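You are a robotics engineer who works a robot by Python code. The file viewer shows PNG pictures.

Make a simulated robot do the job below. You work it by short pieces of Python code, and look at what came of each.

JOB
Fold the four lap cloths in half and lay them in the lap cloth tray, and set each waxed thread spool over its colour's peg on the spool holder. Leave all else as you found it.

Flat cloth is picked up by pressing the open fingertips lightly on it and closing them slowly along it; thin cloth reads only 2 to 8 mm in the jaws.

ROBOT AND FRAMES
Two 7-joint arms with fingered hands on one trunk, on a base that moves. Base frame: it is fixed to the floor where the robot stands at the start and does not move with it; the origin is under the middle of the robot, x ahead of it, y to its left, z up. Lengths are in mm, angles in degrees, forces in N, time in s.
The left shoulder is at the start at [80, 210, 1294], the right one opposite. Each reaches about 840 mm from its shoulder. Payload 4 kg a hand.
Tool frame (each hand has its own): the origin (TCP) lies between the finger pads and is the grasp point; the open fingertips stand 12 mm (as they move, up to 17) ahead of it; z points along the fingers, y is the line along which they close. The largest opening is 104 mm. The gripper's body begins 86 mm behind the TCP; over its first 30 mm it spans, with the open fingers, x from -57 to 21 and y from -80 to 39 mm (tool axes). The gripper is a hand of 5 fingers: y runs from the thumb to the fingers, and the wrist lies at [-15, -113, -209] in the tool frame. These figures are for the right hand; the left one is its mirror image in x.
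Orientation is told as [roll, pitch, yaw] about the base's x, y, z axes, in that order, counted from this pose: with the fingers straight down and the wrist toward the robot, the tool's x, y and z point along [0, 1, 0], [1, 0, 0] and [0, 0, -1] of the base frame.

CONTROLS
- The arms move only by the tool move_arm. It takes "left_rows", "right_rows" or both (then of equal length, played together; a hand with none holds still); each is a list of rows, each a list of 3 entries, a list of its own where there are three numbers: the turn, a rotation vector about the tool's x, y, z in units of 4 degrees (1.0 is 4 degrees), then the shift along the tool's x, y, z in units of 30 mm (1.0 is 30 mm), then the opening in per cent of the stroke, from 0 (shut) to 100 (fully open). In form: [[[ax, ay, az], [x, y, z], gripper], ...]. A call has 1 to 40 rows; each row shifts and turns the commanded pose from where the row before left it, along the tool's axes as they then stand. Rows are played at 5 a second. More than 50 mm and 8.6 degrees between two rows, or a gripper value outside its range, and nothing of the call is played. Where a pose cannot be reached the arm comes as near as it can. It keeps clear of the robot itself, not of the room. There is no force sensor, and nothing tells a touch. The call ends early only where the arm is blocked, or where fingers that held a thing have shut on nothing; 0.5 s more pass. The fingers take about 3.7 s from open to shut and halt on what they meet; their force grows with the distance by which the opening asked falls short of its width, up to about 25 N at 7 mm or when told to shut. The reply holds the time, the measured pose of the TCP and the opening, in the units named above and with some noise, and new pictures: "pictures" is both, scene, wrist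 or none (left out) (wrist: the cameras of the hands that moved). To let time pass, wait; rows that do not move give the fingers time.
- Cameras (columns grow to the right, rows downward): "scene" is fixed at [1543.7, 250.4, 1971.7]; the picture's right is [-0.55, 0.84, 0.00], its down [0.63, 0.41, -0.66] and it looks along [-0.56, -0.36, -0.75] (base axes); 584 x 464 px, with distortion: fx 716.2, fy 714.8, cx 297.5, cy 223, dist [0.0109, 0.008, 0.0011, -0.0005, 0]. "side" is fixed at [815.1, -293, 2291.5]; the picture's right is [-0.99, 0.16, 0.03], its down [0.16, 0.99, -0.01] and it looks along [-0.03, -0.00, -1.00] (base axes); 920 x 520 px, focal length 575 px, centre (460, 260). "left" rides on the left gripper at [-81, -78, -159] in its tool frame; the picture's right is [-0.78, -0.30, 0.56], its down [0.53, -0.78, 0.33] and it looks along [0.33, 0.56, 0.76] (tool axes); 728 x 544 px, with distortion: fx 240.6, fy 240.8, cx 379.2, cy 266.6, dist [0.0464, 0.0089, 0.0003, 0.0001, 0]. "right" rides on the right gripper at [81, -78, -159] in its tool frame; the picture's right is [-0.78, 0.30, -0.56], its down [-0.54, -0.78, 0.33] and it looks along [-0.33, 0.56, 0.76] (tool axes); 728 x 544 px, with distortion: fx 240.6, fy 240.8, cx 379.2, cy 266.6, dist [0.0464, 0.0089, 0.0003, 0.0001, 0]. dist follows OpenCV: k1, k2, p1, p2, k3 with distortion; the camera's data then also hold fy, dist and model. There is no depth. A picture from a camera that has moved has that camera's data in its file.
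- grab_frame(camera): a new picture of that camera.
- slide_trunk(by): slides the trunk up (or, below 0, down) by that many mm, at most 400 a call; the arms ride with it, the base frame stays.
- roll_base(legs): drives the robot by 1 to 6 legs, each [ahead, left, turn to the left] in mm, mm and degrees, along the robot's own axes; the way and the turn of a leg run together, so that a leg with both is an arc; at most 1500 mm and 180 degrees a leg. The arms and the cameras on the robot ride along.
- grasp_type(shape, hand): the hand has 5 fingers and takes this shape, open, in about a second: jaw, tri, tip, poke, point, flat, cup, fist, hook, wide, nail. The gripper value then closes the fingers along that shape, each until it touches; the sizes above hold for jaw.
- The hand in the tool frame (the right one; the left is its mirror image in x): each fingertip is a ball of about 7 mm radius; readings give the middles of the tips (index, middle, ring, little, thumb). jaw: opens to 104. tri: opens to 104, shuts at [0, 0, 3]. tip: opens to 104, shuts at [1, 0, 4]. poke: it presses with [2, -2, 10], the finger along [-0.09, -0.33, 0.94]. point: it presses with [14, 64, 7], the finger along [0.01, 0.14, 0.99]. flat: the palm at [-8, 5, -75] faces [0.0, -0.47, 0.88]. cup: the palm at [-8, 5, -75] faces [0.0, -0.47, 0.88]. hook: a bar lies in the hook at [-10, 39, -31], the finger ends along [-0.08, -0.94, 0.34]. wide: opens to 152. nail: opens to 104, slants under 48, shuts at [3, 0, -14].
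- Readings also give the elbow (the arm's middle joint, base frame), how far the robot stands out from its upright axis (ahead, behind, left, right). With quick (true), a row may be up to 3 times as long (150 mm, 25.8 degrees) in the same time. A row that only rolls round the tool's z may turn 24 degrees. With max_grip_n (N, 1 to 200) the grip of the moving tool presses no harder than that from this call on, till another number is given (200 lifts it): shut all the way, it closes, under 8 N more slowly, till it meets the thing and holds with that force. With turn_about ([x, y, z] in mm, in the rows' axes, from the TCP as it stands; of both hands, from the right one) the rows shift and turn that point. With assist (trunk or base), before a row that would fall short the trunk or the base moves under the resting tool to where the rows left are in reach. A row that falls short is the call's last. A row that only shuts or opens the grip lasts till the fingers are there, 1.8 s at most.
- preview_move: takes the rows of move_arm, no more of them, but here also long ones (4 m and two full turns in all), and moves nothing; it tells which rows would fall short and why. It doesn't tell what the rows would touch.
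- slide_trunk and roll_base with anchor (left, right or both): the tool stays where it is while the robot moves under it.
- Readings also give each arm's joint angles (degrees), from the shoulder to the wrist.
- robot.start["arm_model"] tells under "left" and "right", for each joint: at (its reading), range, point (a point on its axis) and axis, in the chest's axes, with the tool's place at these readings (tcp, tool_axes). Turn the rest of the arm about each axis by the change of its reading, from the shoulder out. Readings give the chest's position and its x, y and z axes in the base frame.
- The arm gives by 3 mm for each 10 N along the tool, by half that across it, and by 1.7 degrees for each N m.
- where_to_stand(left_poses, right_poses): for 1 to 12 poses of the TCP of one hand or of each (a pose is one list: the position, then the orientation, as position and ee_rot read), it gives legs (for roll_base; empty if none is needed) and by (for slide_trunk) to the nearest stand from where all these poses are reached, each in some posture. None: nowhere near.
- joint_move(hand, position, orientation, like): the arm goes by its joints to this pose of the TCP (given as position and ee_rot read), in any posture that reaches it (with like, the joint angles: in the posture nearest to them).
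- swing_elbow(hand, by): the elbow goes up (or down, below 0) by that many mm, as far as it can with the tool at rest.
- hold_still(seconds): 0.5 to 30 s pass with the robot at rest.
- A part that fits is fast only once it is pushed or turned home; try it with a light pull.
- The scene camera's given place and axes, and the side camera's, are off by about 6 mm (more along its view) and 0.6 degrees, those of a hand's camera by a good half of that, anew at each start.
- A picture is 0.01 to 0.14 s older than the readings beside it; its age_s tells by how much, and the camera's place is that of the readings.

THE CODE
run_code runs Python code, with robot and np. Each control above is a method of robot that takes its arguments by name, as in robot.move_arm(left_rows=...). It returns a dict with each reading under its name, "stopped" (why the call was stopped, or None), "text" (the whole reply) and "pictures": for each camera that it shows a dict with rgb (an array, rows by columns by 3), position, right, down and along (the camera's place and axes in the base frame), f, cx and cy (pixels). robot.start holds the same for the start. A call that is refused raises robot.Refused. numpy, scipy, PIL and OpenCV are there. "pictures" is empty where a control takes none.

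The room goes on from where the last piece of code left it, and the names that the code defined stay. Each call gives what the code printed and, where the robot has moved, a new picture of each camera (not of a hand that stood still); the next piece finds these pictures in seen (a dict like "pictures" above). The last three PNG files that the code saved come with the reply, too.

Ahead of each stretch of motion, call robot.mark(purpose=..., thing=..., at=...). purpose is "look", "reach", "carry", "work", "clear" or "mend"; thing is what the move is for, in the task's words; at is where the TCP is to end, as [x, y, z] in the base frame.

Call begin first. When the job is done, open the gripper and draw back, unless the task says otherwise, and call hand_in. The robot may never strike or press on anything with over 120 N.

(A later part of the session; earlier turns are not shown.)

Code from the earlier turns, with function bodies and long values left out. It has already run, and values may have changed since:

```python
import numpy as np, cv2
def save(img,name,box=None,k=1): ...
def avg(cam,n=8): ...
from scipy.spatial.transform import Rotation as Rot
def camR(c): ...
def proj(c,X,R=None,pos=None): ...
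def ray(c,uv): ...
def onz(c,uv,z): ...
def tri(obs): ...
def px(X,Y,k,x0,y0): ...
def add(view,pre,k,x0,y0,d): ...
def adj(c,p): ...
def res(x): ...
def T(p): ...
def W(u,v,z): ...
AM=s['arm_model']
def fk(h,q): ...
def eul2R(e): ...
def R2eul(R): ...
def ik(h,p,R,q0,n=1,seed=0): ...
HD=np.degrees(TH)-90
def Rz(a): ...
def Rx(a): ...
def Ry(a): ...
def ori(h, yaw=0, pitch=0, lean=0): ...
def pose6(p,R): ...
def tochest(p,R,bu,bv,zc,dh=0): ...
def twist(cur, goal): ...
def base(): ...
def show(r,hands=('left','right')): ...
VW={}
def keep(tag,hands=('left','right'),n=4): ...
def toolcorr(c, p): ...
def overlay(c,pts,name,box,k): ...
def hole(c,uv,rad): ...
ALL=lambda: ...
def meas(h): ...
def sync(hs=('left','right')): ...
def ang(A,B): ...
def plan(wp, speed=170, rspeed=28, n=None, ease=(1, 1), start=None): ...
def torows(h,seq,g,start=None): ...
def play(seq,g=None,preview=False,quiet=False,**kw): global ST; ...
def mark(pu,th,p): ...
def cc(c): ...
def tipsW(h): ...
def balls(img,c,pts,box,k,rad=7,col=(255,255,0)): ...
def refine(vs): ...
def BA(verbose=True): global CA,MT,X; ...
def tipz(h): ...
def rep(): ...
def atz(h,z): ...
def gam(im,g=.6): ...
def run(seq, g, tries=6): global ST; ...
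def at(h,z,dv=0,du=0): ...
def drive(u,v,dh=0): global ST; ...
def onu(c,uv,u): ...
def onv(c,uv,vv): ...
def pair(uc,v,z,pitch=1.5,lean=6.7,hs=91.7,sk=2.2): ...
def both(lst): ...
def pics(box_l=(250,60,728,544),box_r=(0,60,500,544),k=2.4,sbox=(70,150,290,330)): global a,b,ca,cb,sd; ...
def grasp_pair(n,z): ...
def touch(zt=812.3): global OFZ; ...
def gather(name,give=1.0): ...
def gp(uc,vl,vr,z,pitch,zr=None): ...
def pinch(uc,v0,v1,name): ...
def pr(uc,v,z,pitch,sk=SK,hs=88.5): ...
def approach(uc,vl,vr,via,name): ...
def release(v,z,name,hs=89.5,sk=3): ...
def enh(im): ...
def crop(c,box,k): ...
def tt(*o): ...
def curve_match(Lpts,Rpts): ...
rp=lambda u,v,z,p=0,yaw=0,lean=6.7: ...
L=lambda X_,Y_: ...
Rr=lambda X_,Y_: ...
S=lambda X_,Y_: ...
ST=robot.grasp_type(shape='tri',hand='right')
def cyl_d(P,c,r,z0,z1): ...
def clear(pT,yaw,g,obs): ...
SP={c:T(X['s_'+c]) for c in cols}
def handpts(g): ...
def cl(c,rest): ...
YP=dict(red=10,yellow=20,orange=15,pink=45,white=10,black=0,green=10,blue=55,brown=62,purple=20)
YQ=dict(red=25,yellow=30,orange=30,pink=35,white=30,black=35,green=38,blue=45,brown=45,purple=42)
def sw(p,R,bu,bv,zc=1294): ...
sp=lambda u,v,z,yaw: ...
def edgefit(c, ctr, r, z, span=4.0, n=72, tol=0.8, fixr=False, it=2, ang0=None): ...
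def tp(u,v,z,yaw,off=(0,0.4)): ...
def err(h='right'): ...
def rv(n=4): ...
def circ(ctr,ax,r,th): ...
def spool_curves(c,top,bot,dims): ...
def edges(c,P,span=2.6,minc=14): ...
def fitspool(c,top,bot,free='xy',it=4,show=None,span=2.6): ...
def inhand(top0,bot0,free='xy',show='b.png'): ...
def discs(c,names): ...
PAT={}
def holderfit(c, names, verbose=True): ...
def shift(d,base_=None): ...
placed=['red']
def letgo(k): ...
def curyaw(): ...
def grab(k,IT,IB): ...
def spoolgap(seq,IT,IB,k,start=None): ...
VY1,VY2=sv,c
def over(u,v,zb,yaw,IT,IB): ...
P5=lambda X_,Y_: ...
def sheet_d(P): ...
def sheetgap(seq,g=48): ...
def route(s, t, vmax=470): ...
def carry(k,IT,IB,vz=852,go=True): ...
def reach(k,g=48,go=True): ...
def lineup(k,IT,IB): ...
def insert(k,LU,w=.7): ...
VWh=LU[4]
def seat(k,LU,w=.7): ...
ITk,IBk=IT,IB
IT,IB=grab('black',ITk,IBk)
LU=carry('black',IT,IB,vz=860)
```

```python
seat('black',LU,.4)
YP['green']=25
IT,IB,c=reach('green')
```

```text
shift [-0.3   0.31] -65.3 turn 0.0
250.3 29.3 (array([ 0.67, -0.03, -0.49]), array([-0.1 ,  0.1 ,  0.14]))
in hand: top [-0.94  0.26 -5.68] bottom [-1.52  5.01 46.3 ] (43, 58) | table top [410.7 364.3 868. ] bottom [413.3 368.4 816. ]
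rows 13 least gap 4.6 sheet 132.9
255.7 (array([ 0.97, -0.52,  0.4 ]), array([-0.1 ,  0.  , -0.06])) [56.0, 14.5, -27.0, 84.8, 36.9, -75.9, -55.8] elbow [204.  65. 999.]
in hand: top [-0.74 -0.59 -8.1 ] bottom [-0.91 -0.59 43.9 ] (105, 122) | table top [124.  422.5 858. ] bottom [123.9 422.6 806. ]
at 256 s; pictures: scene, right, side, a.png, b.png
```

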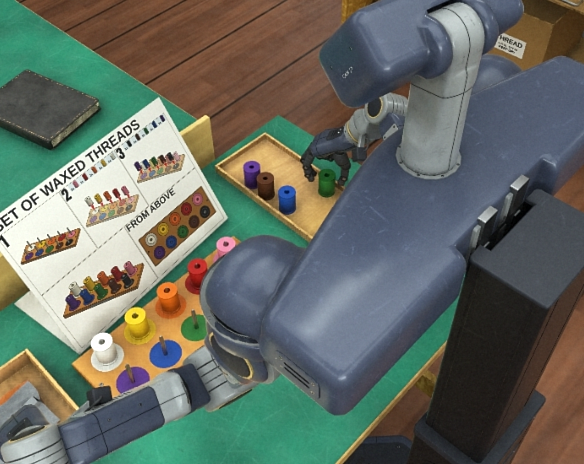

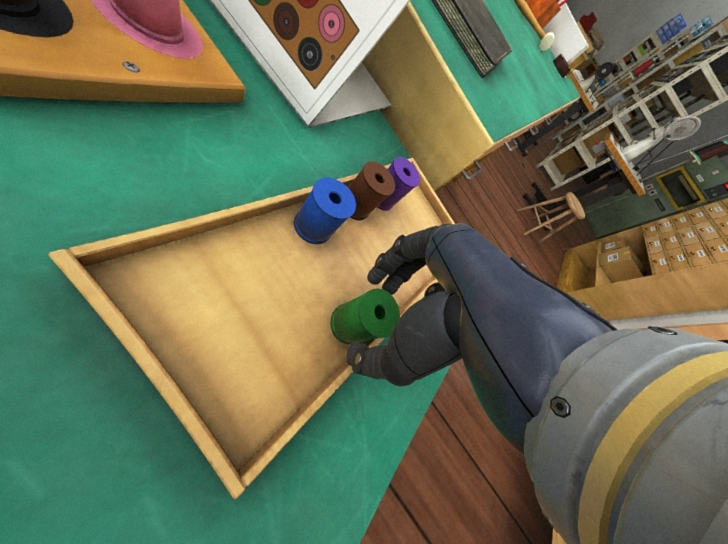

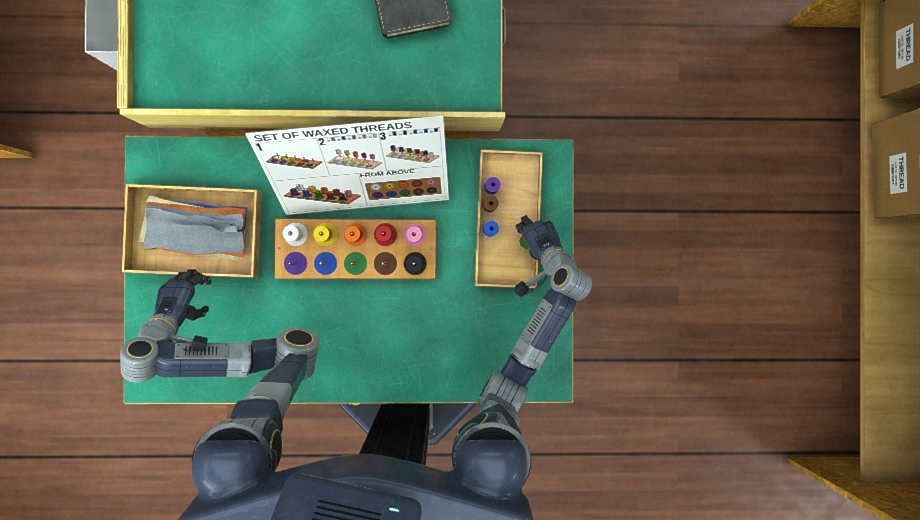

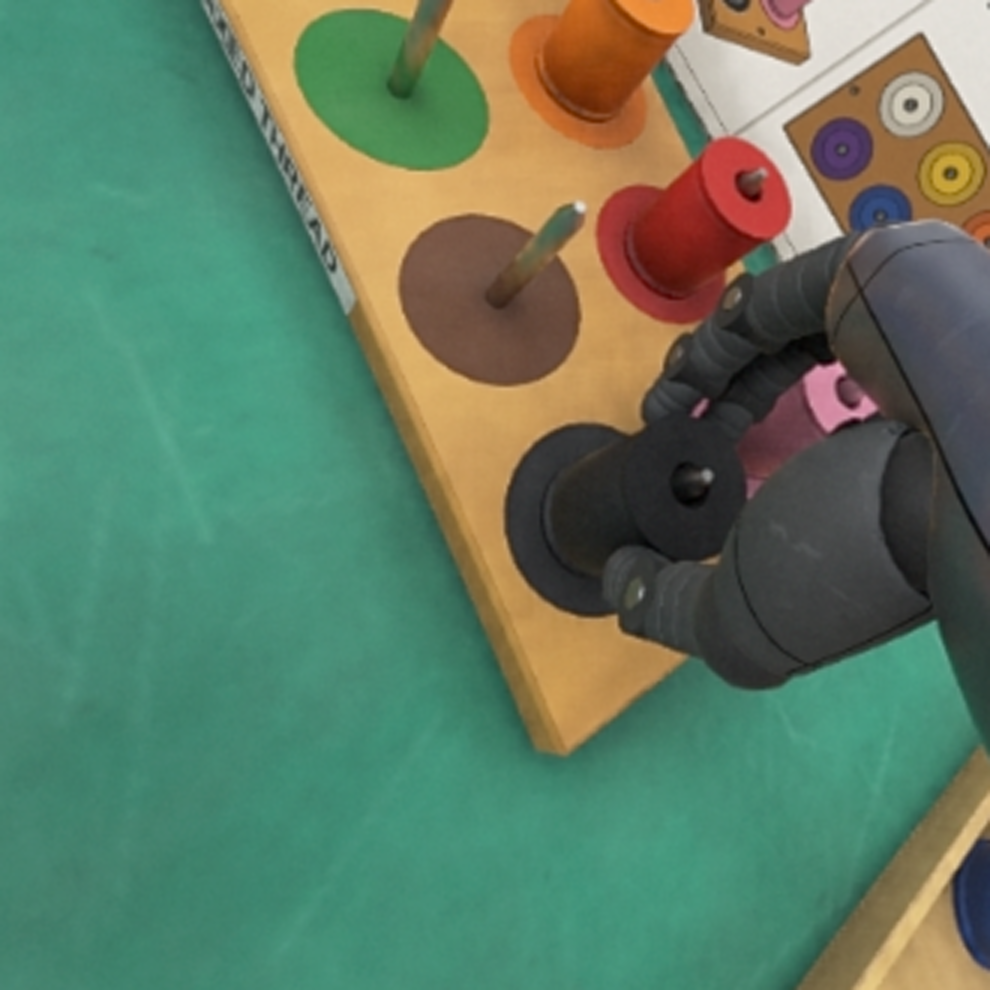

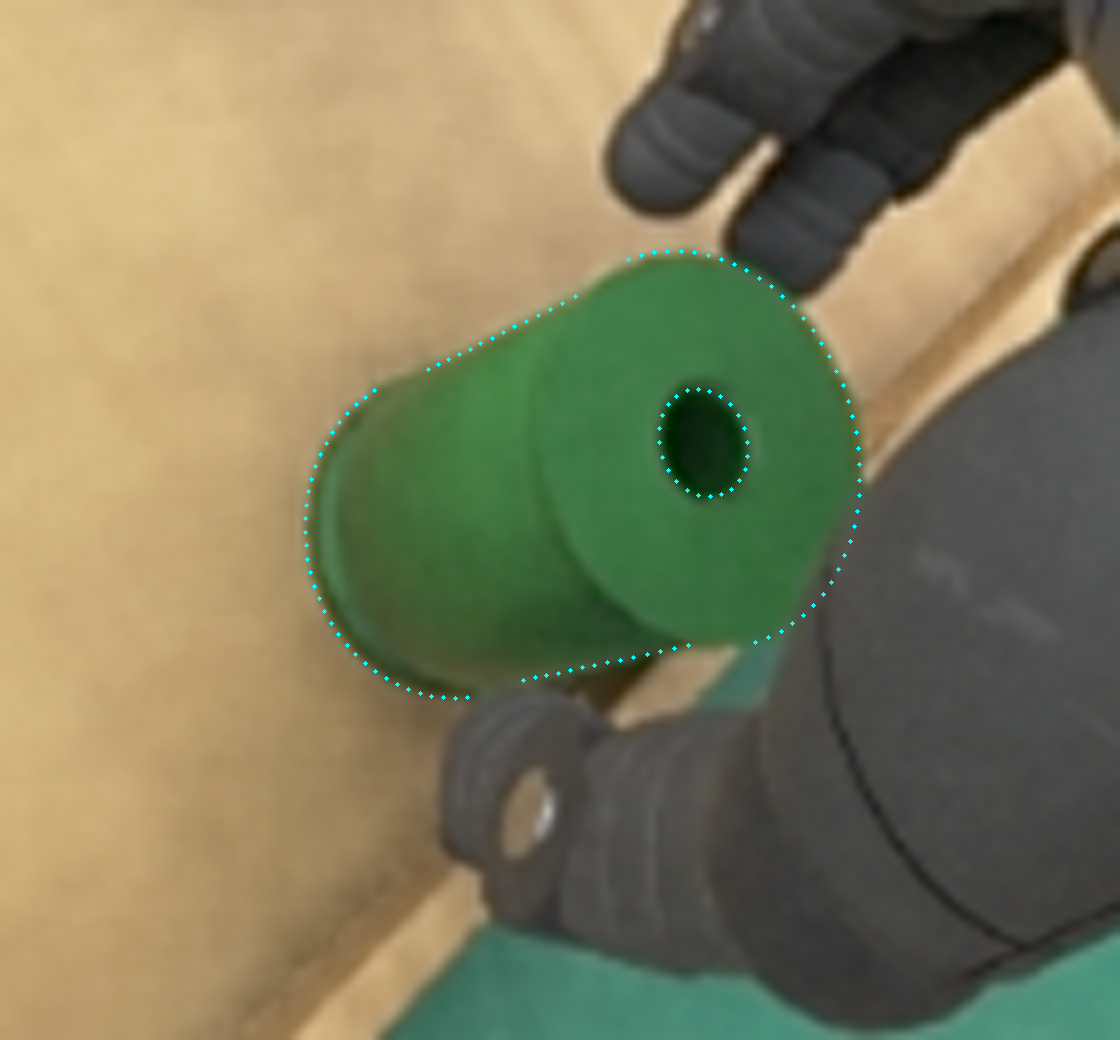

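```python
IT,IB=grab('green',IT,IB); LU=carry('green',IT,IB,vz=848)
```

```text
in hand: top [-1.12  0.04 -8.1 ] bottom [-0.55 -1.49 43.9 ] (89, 114) | table top [124.3 423.4 857.5] bottom [124.2 421.9 805.5]
  opening 31.3 foot [-0.38 -1.58 43.9 ]
rows 16 gaps (np.float64(6.5), np.float64(74.1)) sheet 144.4
261.1 29.2 (array([ 2.24, -0.23,  0.3 ]), array([-0.1 , -0.2 ,  0.24])) [-0.2, 24.4, -55.7, 97.6, 6.8, -76.2, 22.4] elbow [ 241.  154. 1016.]
in hand: top [-1.79 -0.63 -8.11] bottom [-0.9  -1.2  43.92] (90, 103) | table top [564.6 364.8 936.8] bottom [564.9 364.  884.8]
  holder [ 0.55  0.35 -0.62] [-0.05 -0.02 -0.01] inliers 434 491
  peg tip [564.11 363.75 877.35] foot as gripped [565.05 363.37 884.8 ] as seen [564.87 364.   884.78] top moved [-0.68 -0.67 -0.01]
at 261 s; pictures: scene, right, side, b.png
```

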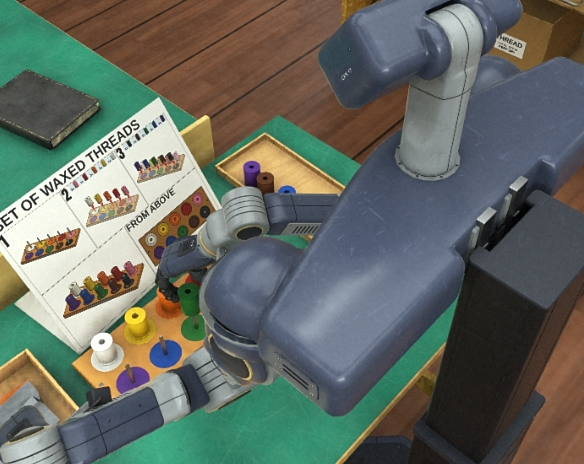

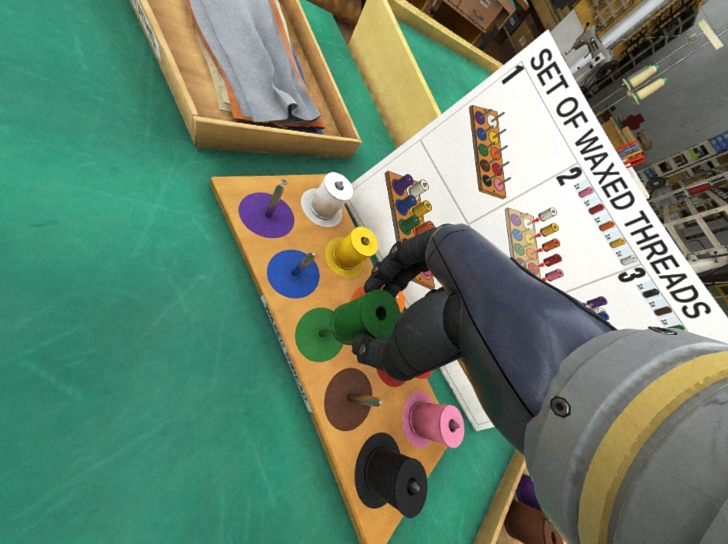

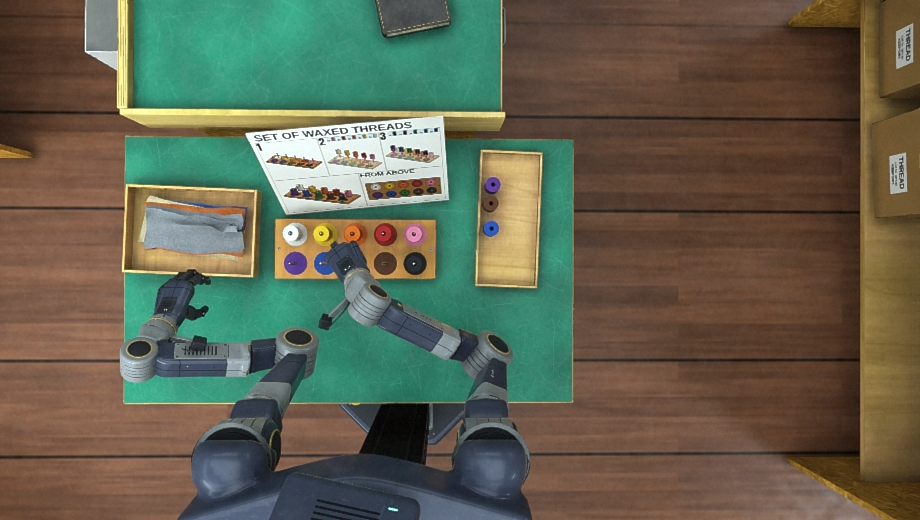

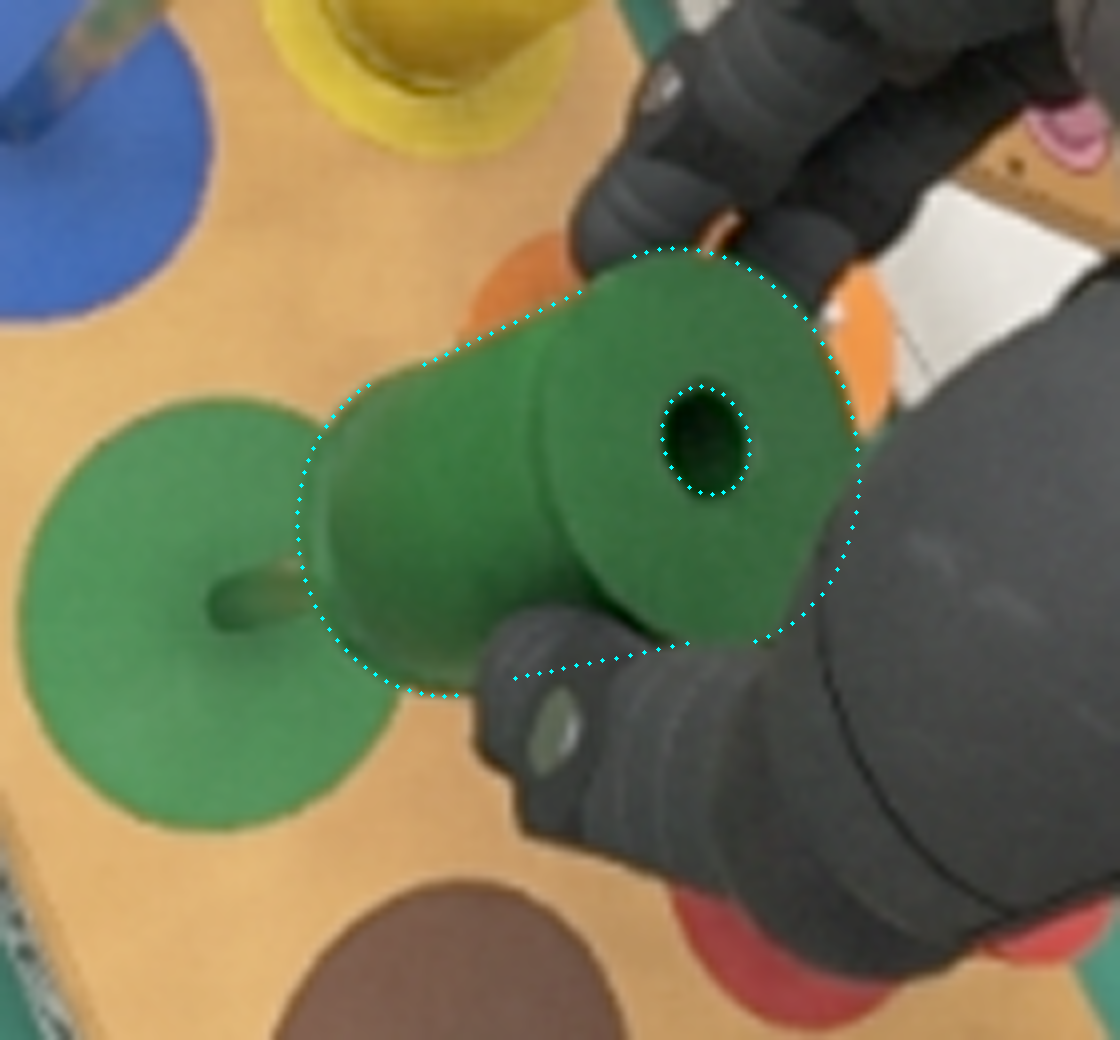

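```python
def follow(h,q,poses,bu,bv,zc=1293.7,sub=4):
    q=np.array(q,float); rg=np.array(AM[h]['range'])
    for p,R in poses:
        pc,Rc=tochest(p,R,bu,bv,zc)
        for _ in range(sub*3):
            P_,R_,_,_=fk(h,q); e=np.r_[pc-P_,300*Rot.from_matrix(Rc@R_.T).as_rotvec()]
            J=np.zeros((6,7))
            for j in range(7):
                dq=q.copy(); dq[j]+=.01; P2,R2,_,_=fk(h,dq); J[:,j]=np.r_[P2-P_,300*Rot.from_matrix(R2@R_.T).as_rotvec()]/.01
            q=q+0.4*np.linalg.pinv(J)@e
    return q
old={'left':(W(1061.5,480,894),ori('left',0,4,6.7))}
pp=plan({'left':[(W(1130,370,945),ori('left',0,3,6.7)),(W(1276,128,950),ori('left',0,0,6.7))]},speed=190,start=old)['left']
print(follow('left',[-21.0,48.9,58.5,56.0,-13.7,-53.5,-31.3],pp,856,-202).round(0), ST['left_joint angles'])
print(fk('left',ST['left_joint angles'])[2:], T(ST['left_elbow']))
```

```text
[   0.   25.   75.  109.   14. -110.  -66.] [2.1, 24.9, 74.4, 108.8, 14.6, -111.3, -67.3]
(array([[  78.1 ,  211.5 ,   70.  ],
       [  78.22,  211.42,    0.  ],
       [ 116.19,  212.65,  -81.57],
       [ 200.56,  196.28, -274.19],
       [ 197.12,  277.57, -219.54],
       [ 209.67,  464.25, -138.21],
       [ 252.04,  457.71, -193.49]]), array([[-0.  ,  0.  ,  1.  ],
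       [ 0.04, -1.  ,  0.  ],
       [-0.42, -0.01,  0.91],
       [ 0.88, -0.24,  0.41],
       [-0.06, -0.92, -0.4 ],
       [ 0.74, -0.31,  0.6 ],
       [-0.61,  0.09,  0.79]])) [ 661.81  163.01 1019.  ]
at 261 s; pictures: none, as the robot has not moved
```

```python
qL=np.array(ST['left_joint angles']); bu,bv=T([*base()[:2],0])[:2]
def armpts(h,q):
    P_,R_,pts,ax=fk(h,q); B=Rz(HD); return T(pts@B.T+W(bu,bv,1293.7))
def segd(p,a_,b_):
    t=np.clip((p-a_)@(b_-a_)/((b_-a_)@(b_-a_)),0,1); return np.linalg.norm(p-a_-t*(b_-a_))
crit=[T(W(*PAT[k][:2],z)+ori('right',y)@np.array(o)) for k,y in(('blue',45),('purple',42)) for z in(863,940) for o in((81,-78,-159),(-15,-113,-209))]
res=[]
for (u_,v_,z_) in[(890,200,950),(850,160,950),(820,120,930),(950,200,950),(890,200,900),(800,150,900),(900,100,900),(850,60,900),(1000,290,950)]:
    for yaw in(0,25,-25):
        for pit in(0,25):
            pp=plan({'left':[(W(u_,v_,z_),ori('left',yaw,pit,6.7))]},n=6)['left']; q=follow('left',qL,pp,bu,bv,sub=2); A=armpts('left',q)
            camL=T(pp[-1][0]+pp[-1][1]@np.array([-81,-78,-159]))
            d=min(min(segd(p,A[1],A[3]),segd(p,A[3],A[5]),np.linalg.norm(p-camL)+20) for p in crit)
            res.append((d,(u_,v_,z_,yaw,pit),q.round(0),A[3].round(0)))
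A=armpts('left',qL); print('now',min(min(segd(p,A[1],A[3]),segd(p,A[3],A[5])) for p in crit))
for r in sorted(res,key=lambda r:-r[0])[:30]: print(int(r[0]),*r[1:])
```

```text
now 93.77387201997036
201 (820, 120, 930, -25, 25) [   5.    2.  102.  101.   59. -137.  -98.] [658.  52. 994.]
193 (850, 60, 900, 0, 25) [  -4.    2.  134.   96.   55. -132. -103.] [660.  60. 994.]
187 (850, 60, 900, -25, 0) [  28.    5.   79.  107.   26. -135. -115.] [670.  68. 995.]
172 (900, 100, 900, 0, 25) [  47.   10.   77.   92.   48. -128. -101.] [696.  83. 997.]
168 (820, 120, 930, -25, 0) [ -20.    9.  116.  118.   29. -135. -101.] [641.  84. 999.]
167 (900, 100, 900, 0, 0) [  24.   10.   83.  107.   28. -122.  -92.] [678.  90. 998.]
166 (850, 60, 900, -25, 25) [  62.   15.   65.   87.   26. -147. -127.] [ 728.   86. 1002.]
162 (890, 200, 900, 0, 0) [  -9.   10.   95.  108.   29. -109.  -75.] [648.  89. 999.]
161 (850, 60, 900, 0, 0) [ -13.    9.  131.  113.   29. -127. -101.] [648.  91. 999.]
151 (800, 150, 900, -25, 25) [ -20.   12.  129.  101.   43. -136. -110.] [ 637.  101. 1003.]
151 (900, 100, 900, -25, 25) [  61.   23.   61.   80.   23. -142. -123.] [ 762.  105. 1014.]
149 (800, 150, 900, -25, 0) [ -39.   17.  132.  117.   21. -126. -105.] [ 602.  106. 1011.]
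147 (850, 160, 950, 0, 0) [ -17.   13.  112.  122.   29. -123.  -77.] [ 637.  105. 1004.]
147 (850, 160, 950, -25, 0) [  17.   14.   73.  114.   26. -135.  -94.] [ 678.  109. 1002.]
141 (900, 100, 900, -25, 0) [  41.   18.   64.   99.   14. -133. -116.] [ 717.  111. 1005.]
140 (890, 200, 900, 0, 25) [  -7.   13.  115.   99.   49. -113.  -93.] [ 648.  112. 1004.]
134 (850, 160, 950, -25, 25) [  30.   17.   79.  100.   43. -142. -100.] [ 701.  120. 1006.]
131 (890, 200, 950, 0, 25) [   4.   15.  104.  107.   50. -120.  -85.] [ 663.  122. 1006.]
129 (900, 100, 900, 25, 0) [ -12.   15.  127.  115.   27. -110.  -79.] [ 641.  122. 1008.]
126 (800, 150, 900, 0, 0) [ -41.   27.  146.  124.   21. -116.  -97.] [ 568.  146. 1035.]
125 (820, 120, 930, 0, 0) [ -27.   19.  136.  125.   25. -126.  -94.] [ 613.  129. 1015.]
125 (890, 200, 900, -25, 0) [  20.   19.   68.   99.   18. -123.  -98.] [ 690.  128. 1007.]
124 (850, 160, 950, 0, 25) [  -9.   16.  127.  112.   51. -129.  -90.] [ 646.  127. 1009.]
124 (820, 120, 930, 0, 25) [ -15.   16.  144.  111.   49. -135. -101.] [ 640.  127. 1009.]
124 (890, 200, 950, 0, 0) [   9.   18.   81.  114.   22. -120.  -75.] [ 671.  131. 1008.]
123 (850, 60, 900, 25, 25) [ -10.   15.  158.  106.   51. -126. -102.] [ 652.  129. 1008.]
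122 (900, 100, 900, 25, 25) [  -8.   15.  143.  105.   51. -115.  -95.] [ 651.  130. 1009.]
119 (890, 200, 950, 25, 0) [ -22.   21.  112.  124.   18. -106.  -59.] [ 618.  134. 1016.]
118 (890, 200, 900, -25, 25) [  35.   21.   72.   85.   33. -131. -108.] [ 720.  134. 1012.]
117 (950, 200, 950, -25, 25) [  50.   35.   62.   78.   24. -137. -107.] [ 790.  157. 1042.]
at 261 s; pictures: none, as the robot has not moved
```

```python
seat('green',LU)
s1=reach('blue',go=False)
sl=plan({'left':[(W(892,196,893),ori('left',0,0,6.7))]},n=10)['left']; sl+=[sl[-1]]*(len(s1)-len(sl))
mark('reach','blue waxed thread spool',s1[-1][0])
play({'right':s1,'left':sl},{'right':48,'left':45},quiet=True); show(ST); print(err())
def standing(k):
    t=SP[k]+[-.3,.7,0]; p,R=meas('right'); return inhand(R.T@(W(t[0],t[1],858)-p),R.T@(W(t[0],t[1],806)-p))
IT,IB,c=standing('blue')
```

```text
shift [-0.14 -0.13] -65.3 turn 1.1
263.9 29.0 (array([ 1.47, -0.19,  0.33]), array([-0.12,  0.13,  0.24]))
in hand: top [-2.28  0.19 -5.88] bottom [-3.64  3.56 46.25] (57, 81) | table top [563.8 364.7 869.3] bottom [564.9 369.2 817.3]
rows 14 least gap 4.9 sheet 99.3
t 269.2 stopped None base [1013.8, 91.7, -99.6] [465. -41.] chest z 1294.0
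left [893.  196.2 892.7] rpy [-6.9  0.   0.2] open 46.8 q [ -12.    6.   98.  107.   33. -107.  -74.] elbow [651.  72. 996.]
right [219.7 453.1 849.7] rpy [ 0.1 -0.1 54.9] open 49.4 q [ 48.  25. -40.  76.  49. -79. -67.] elbow [ 165.  105. 1015.]
(array([-0.2 , -0.19,  0.2 ]), array([-0.1 ,  0.1 ,  0.14]))
in hand: top [ 0.33 -0.69 -8.3 ] bottom [ 0.14 -0.75 43.7 ] (111, 126) | table top [219.3 452.5 858. ] bottom [219.3 452.6 806. ]
at 269 s; pictures: scene, right, left, side, a.png, b.png
```

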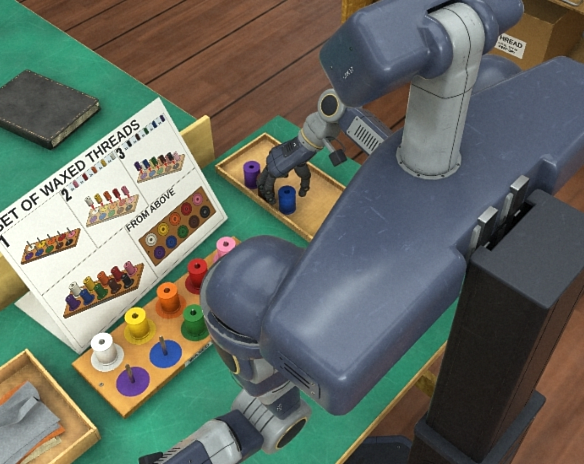

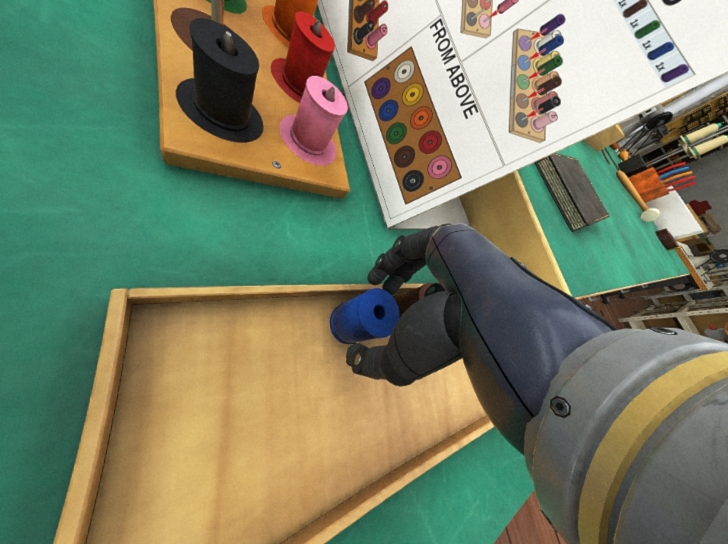

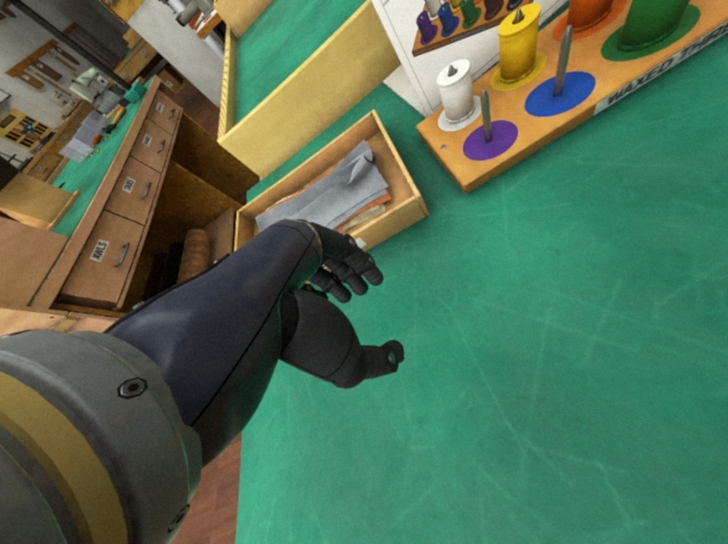

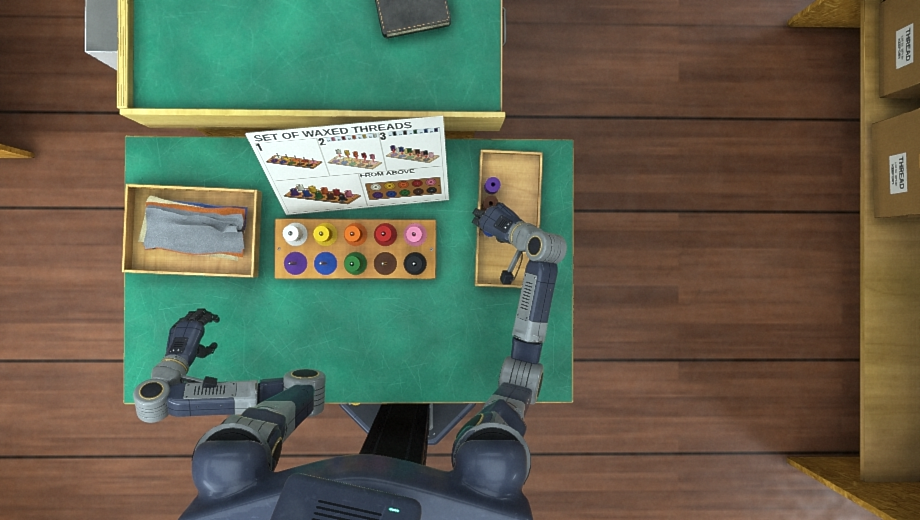

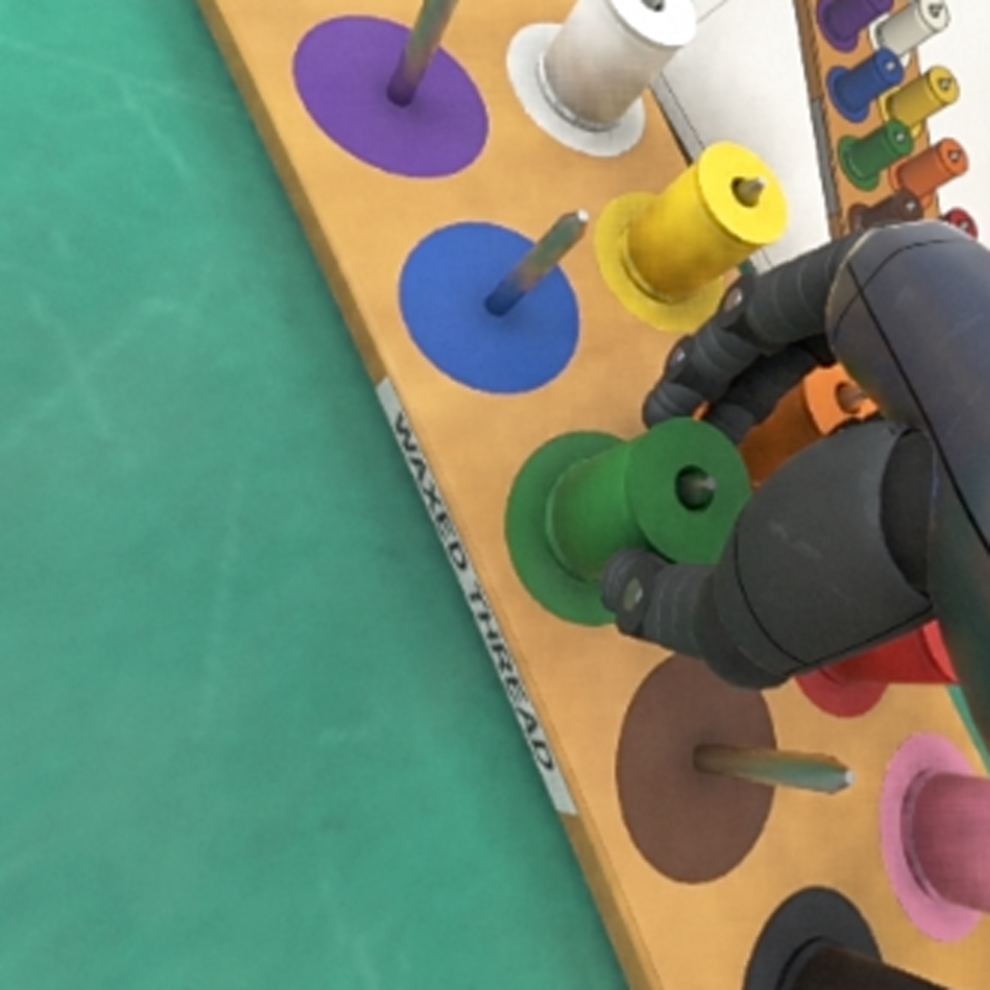

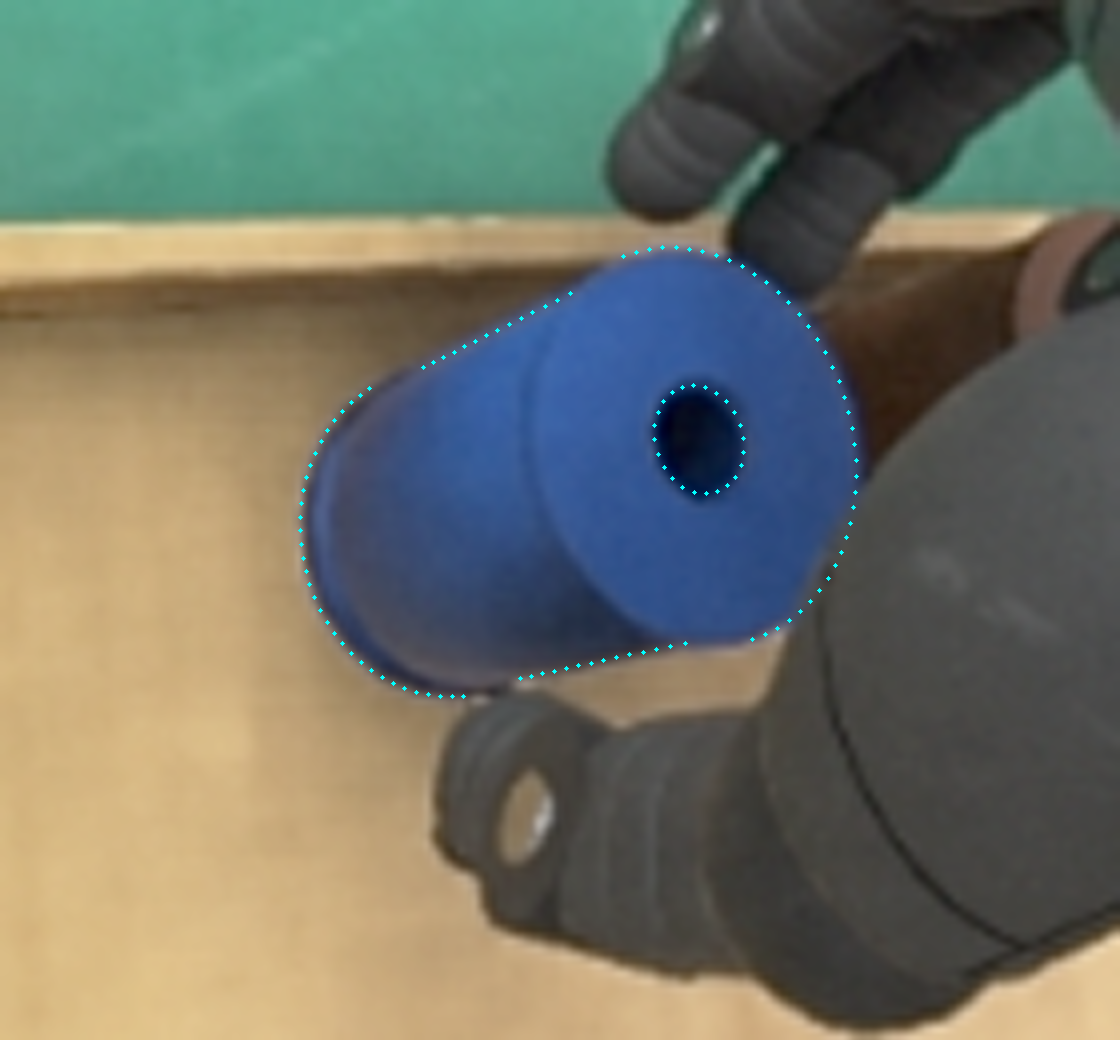

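```python
IT,IB=grab('blue',IT,IB); LU=carry('blue',IT,IB,vz=845)
```

```text
in hand: top [ 0.06  0.1  -8.3 ] bottom [-0.22 -0.18 43.7 ] (102, 116) | table top [219.9 453.1 858. ] bottom [219.6 453.2 806. ]
  opening 30.5 foot [-0.12 -0.21 43.7 ]
rows 15 gaps (np.float64(6.5), np.float64(42.2)) sheet 107.1
274.1 27.8 (array([ 1.67,  0.28, -0.3 ]), array([-0.1 ,  0.1 , -0.06])) [-12.9, 35.2, -54.3, 85.0, 13.6, -71.4, 25.3] elbow [ 278.  204. 1041.]
in hand: top [ 0.6  -0.84 -8.3 ] bottom [ 0.68 -0.41 43.7 ] (92, 113) | table top [640.6 362.8 936.2] bottom [641.1 363.  884.2]
  holder [ 0.88  0.27 -0.62] [-0.02 -0.07  0.04] inliers 372 426
  peg tip [640.4  363.67 877.47] foot as gripped [640.7  363.73 884.2 ] as seen [641.12 363.02 884.2 ] top moved [ 0.53 -0.94 -0.  ]
at 274 s; pictures: scene, right, side, b.png
```

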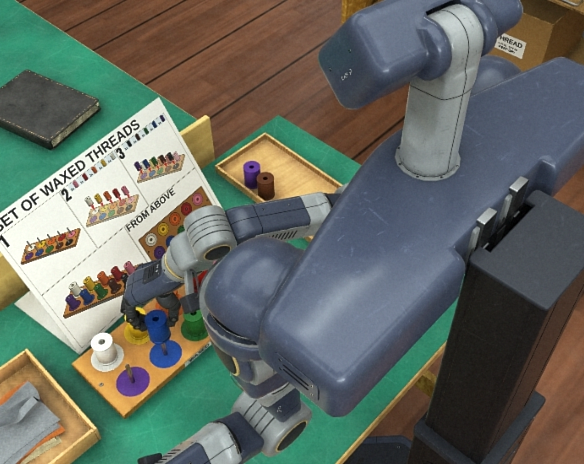

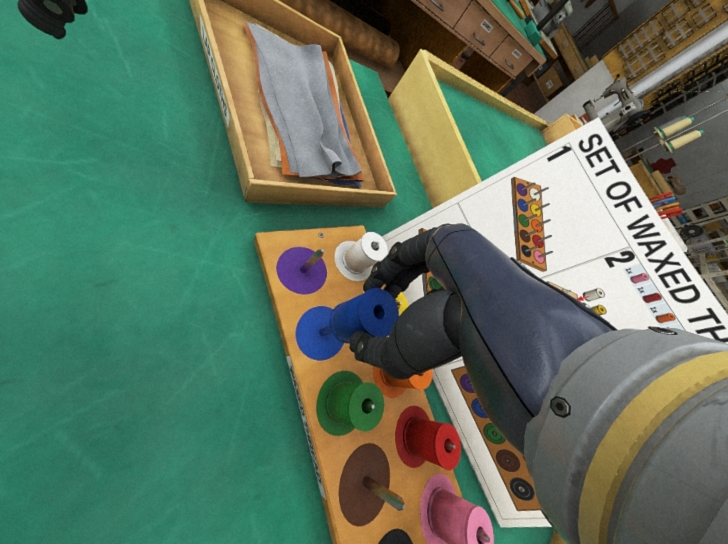

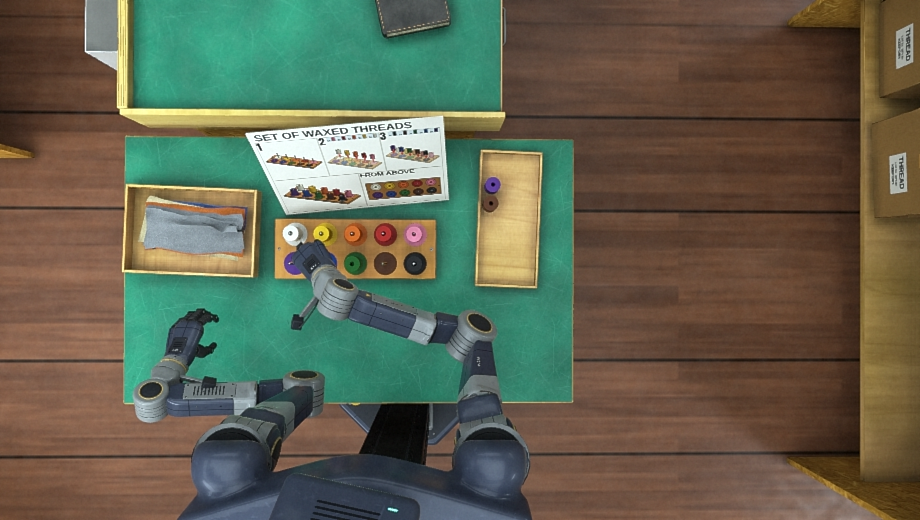

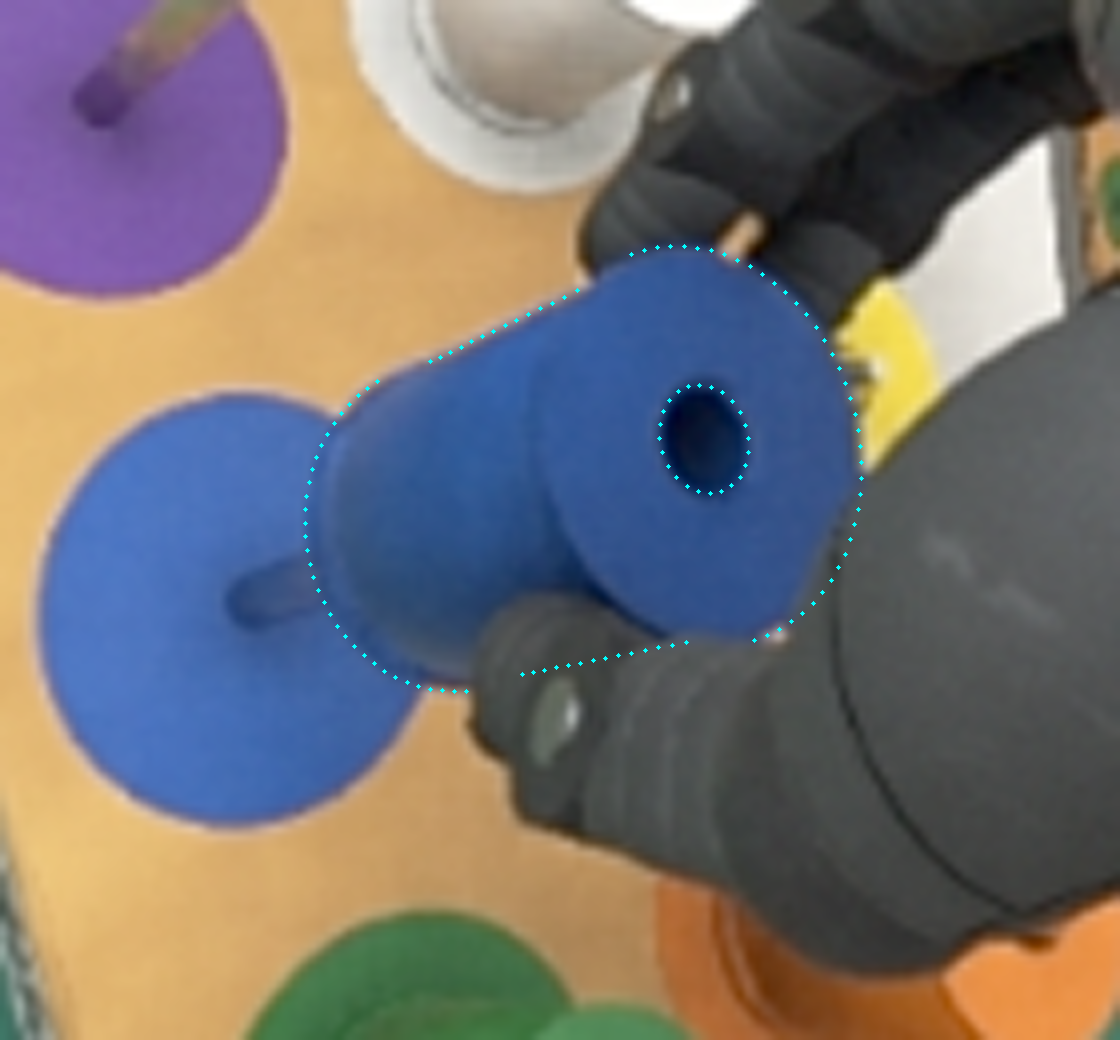

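```python
seat('blue',LU,.5)
YP['brown']=64
IT,IB,c=reach('brown')
```

```text
shift [-0.01  0.37] -64.6 turn 0.0
276.3 29.2 (array([ 1.75,  0.3 , -0.17]), array([-0.1 ,  0.1 , -0.06]))
in hand: top [ 0.34 -1.23 -9.58] bottom [ 1.12 -1.81 42.42] (71, 105) | table top [640.2 363.1 873. ] bottom [640.5 362.1 821. ]
rows 17 least gap 5.0 sheet 61.9
282.0 (array([ 0.49, -0.48,  0.2 ]), array([-0.2 , -0.1 ,  0.24])) [38.5, 40.7, -42.4, 54.5, 61.8, -75.1, -74.8] elbow [ 132.  176. 1056.]
in hand: top [-0.67 -1.08 -8.3 ] bottom [-0.54 -1.04 43.7 ] (95, 116) | table top [220.6 515.7 858. ] bottom [220.8 515.8 806. ]
at 282 s; pictures: scene, right, side, a.png, b.png
```

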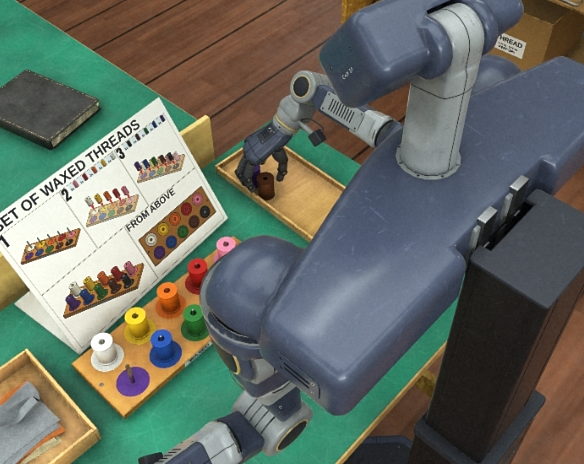

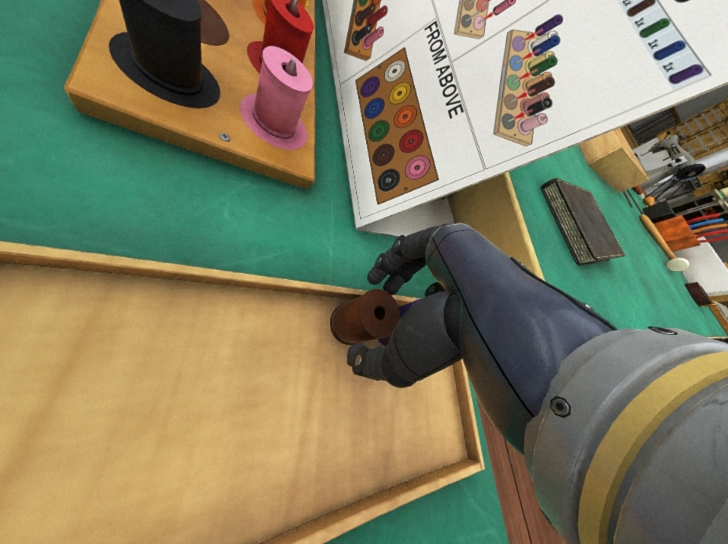

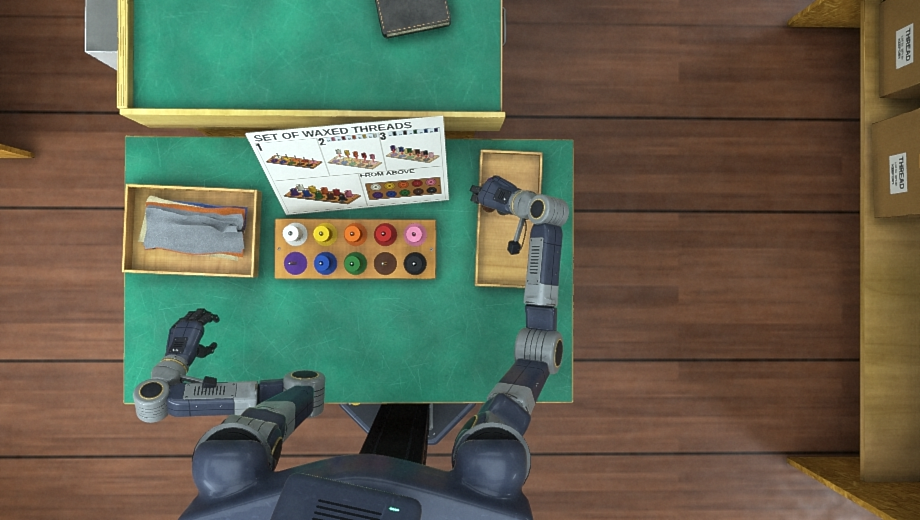

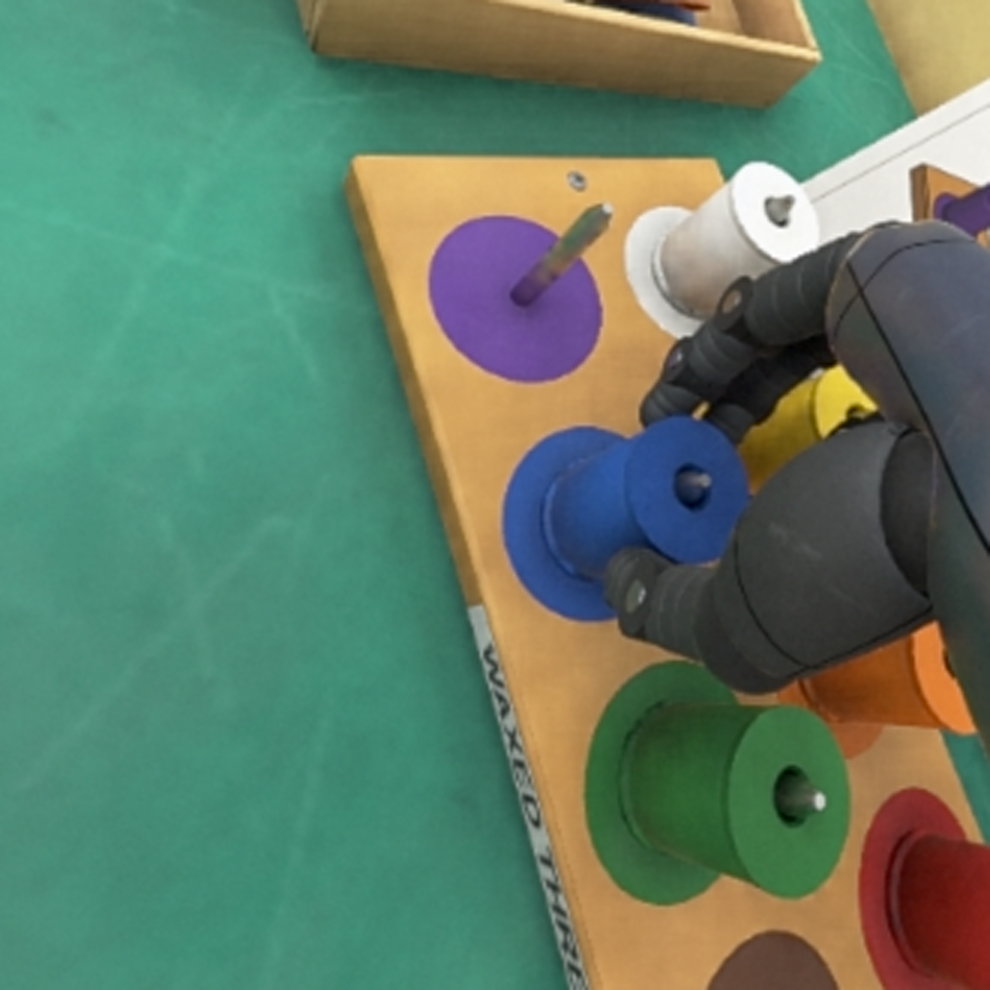

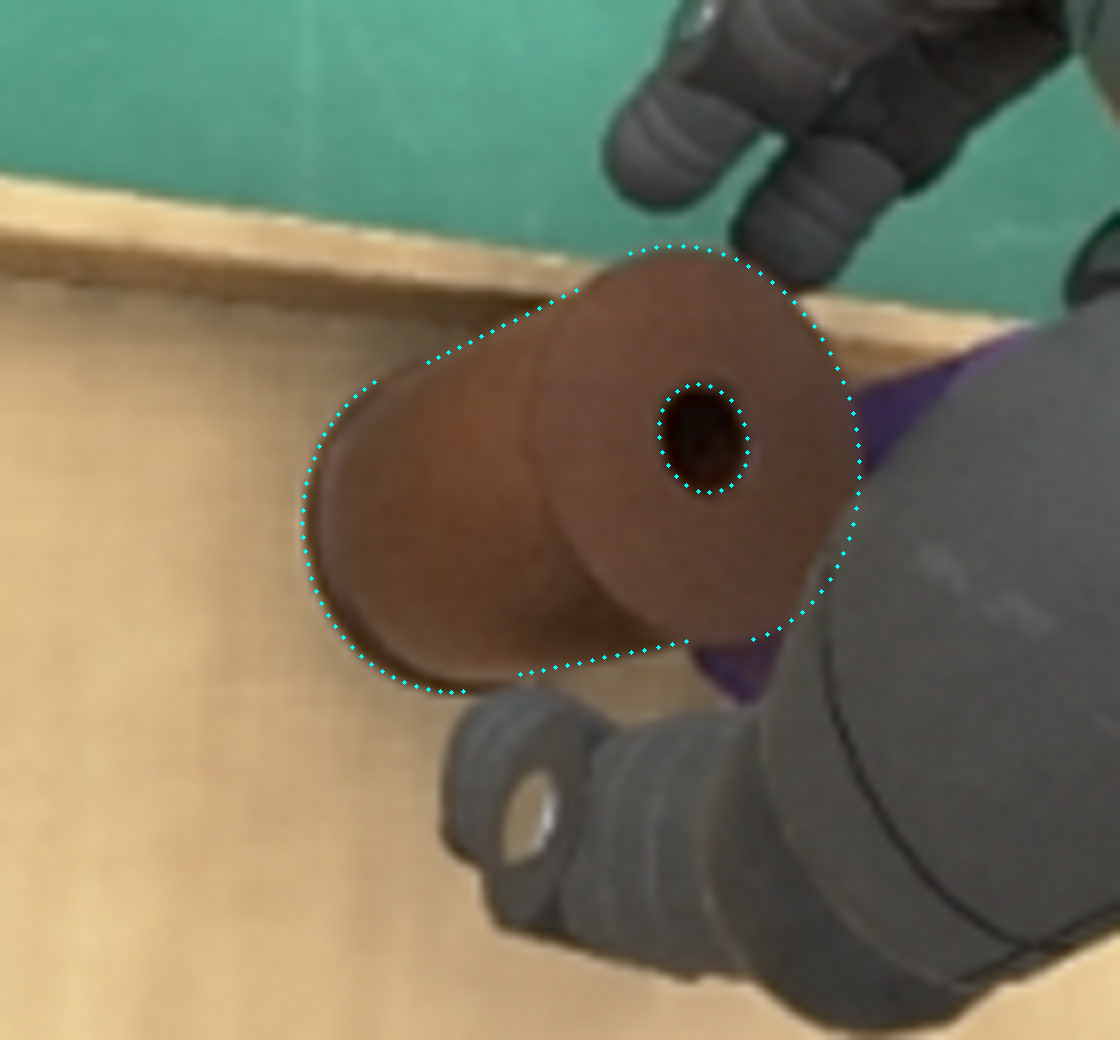

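```python
IT,IB=grab('brown',IT,IB); LU=carry('brown',IT,IB,vz=848)
```

```text
in hand: top [-0.39  0.05 -8.3 ] bottom [-0.63 -1.16 43.7 ] (81, 110) | table top [221.8 516.1 858.2] bottom [220.7 515.9 806.2]
  opening 29.9 foot [-0.67 -1.38 43.7 ]
rows 12 gaps (np.float64(6.5), np.float64(45.1)) sheet 72.2
287.4 31.0 (array([ 0.47, -0.16,  0.4 ]), array([-0.3 ,  0.1 ,  0.24])) [23.1, 14.7, -60.1, 106.5, 15.8, -76.1, -3.0] elbow [ 215.   94. 1001.]
in hand: top [-0.99 -0.39 -8.32] bottom [-0.7  -0.9  43.71] (86, 105) | table top [487.7 364.2 936.9] bottom [487.8 363.8 884.9]
  holder [ 0.24  0.22 -0.73] [-0.01  0.06  0.02] inliers 392 478
  peg tip [487.83 363.67 877.34] foot as gripped [487.53 363.4  884.89] as seen [487.84 363.76 884.88] top moved [-0.6  -0.44 -0.02]
at 287 s; pictures: scene, right, side, b.png
```

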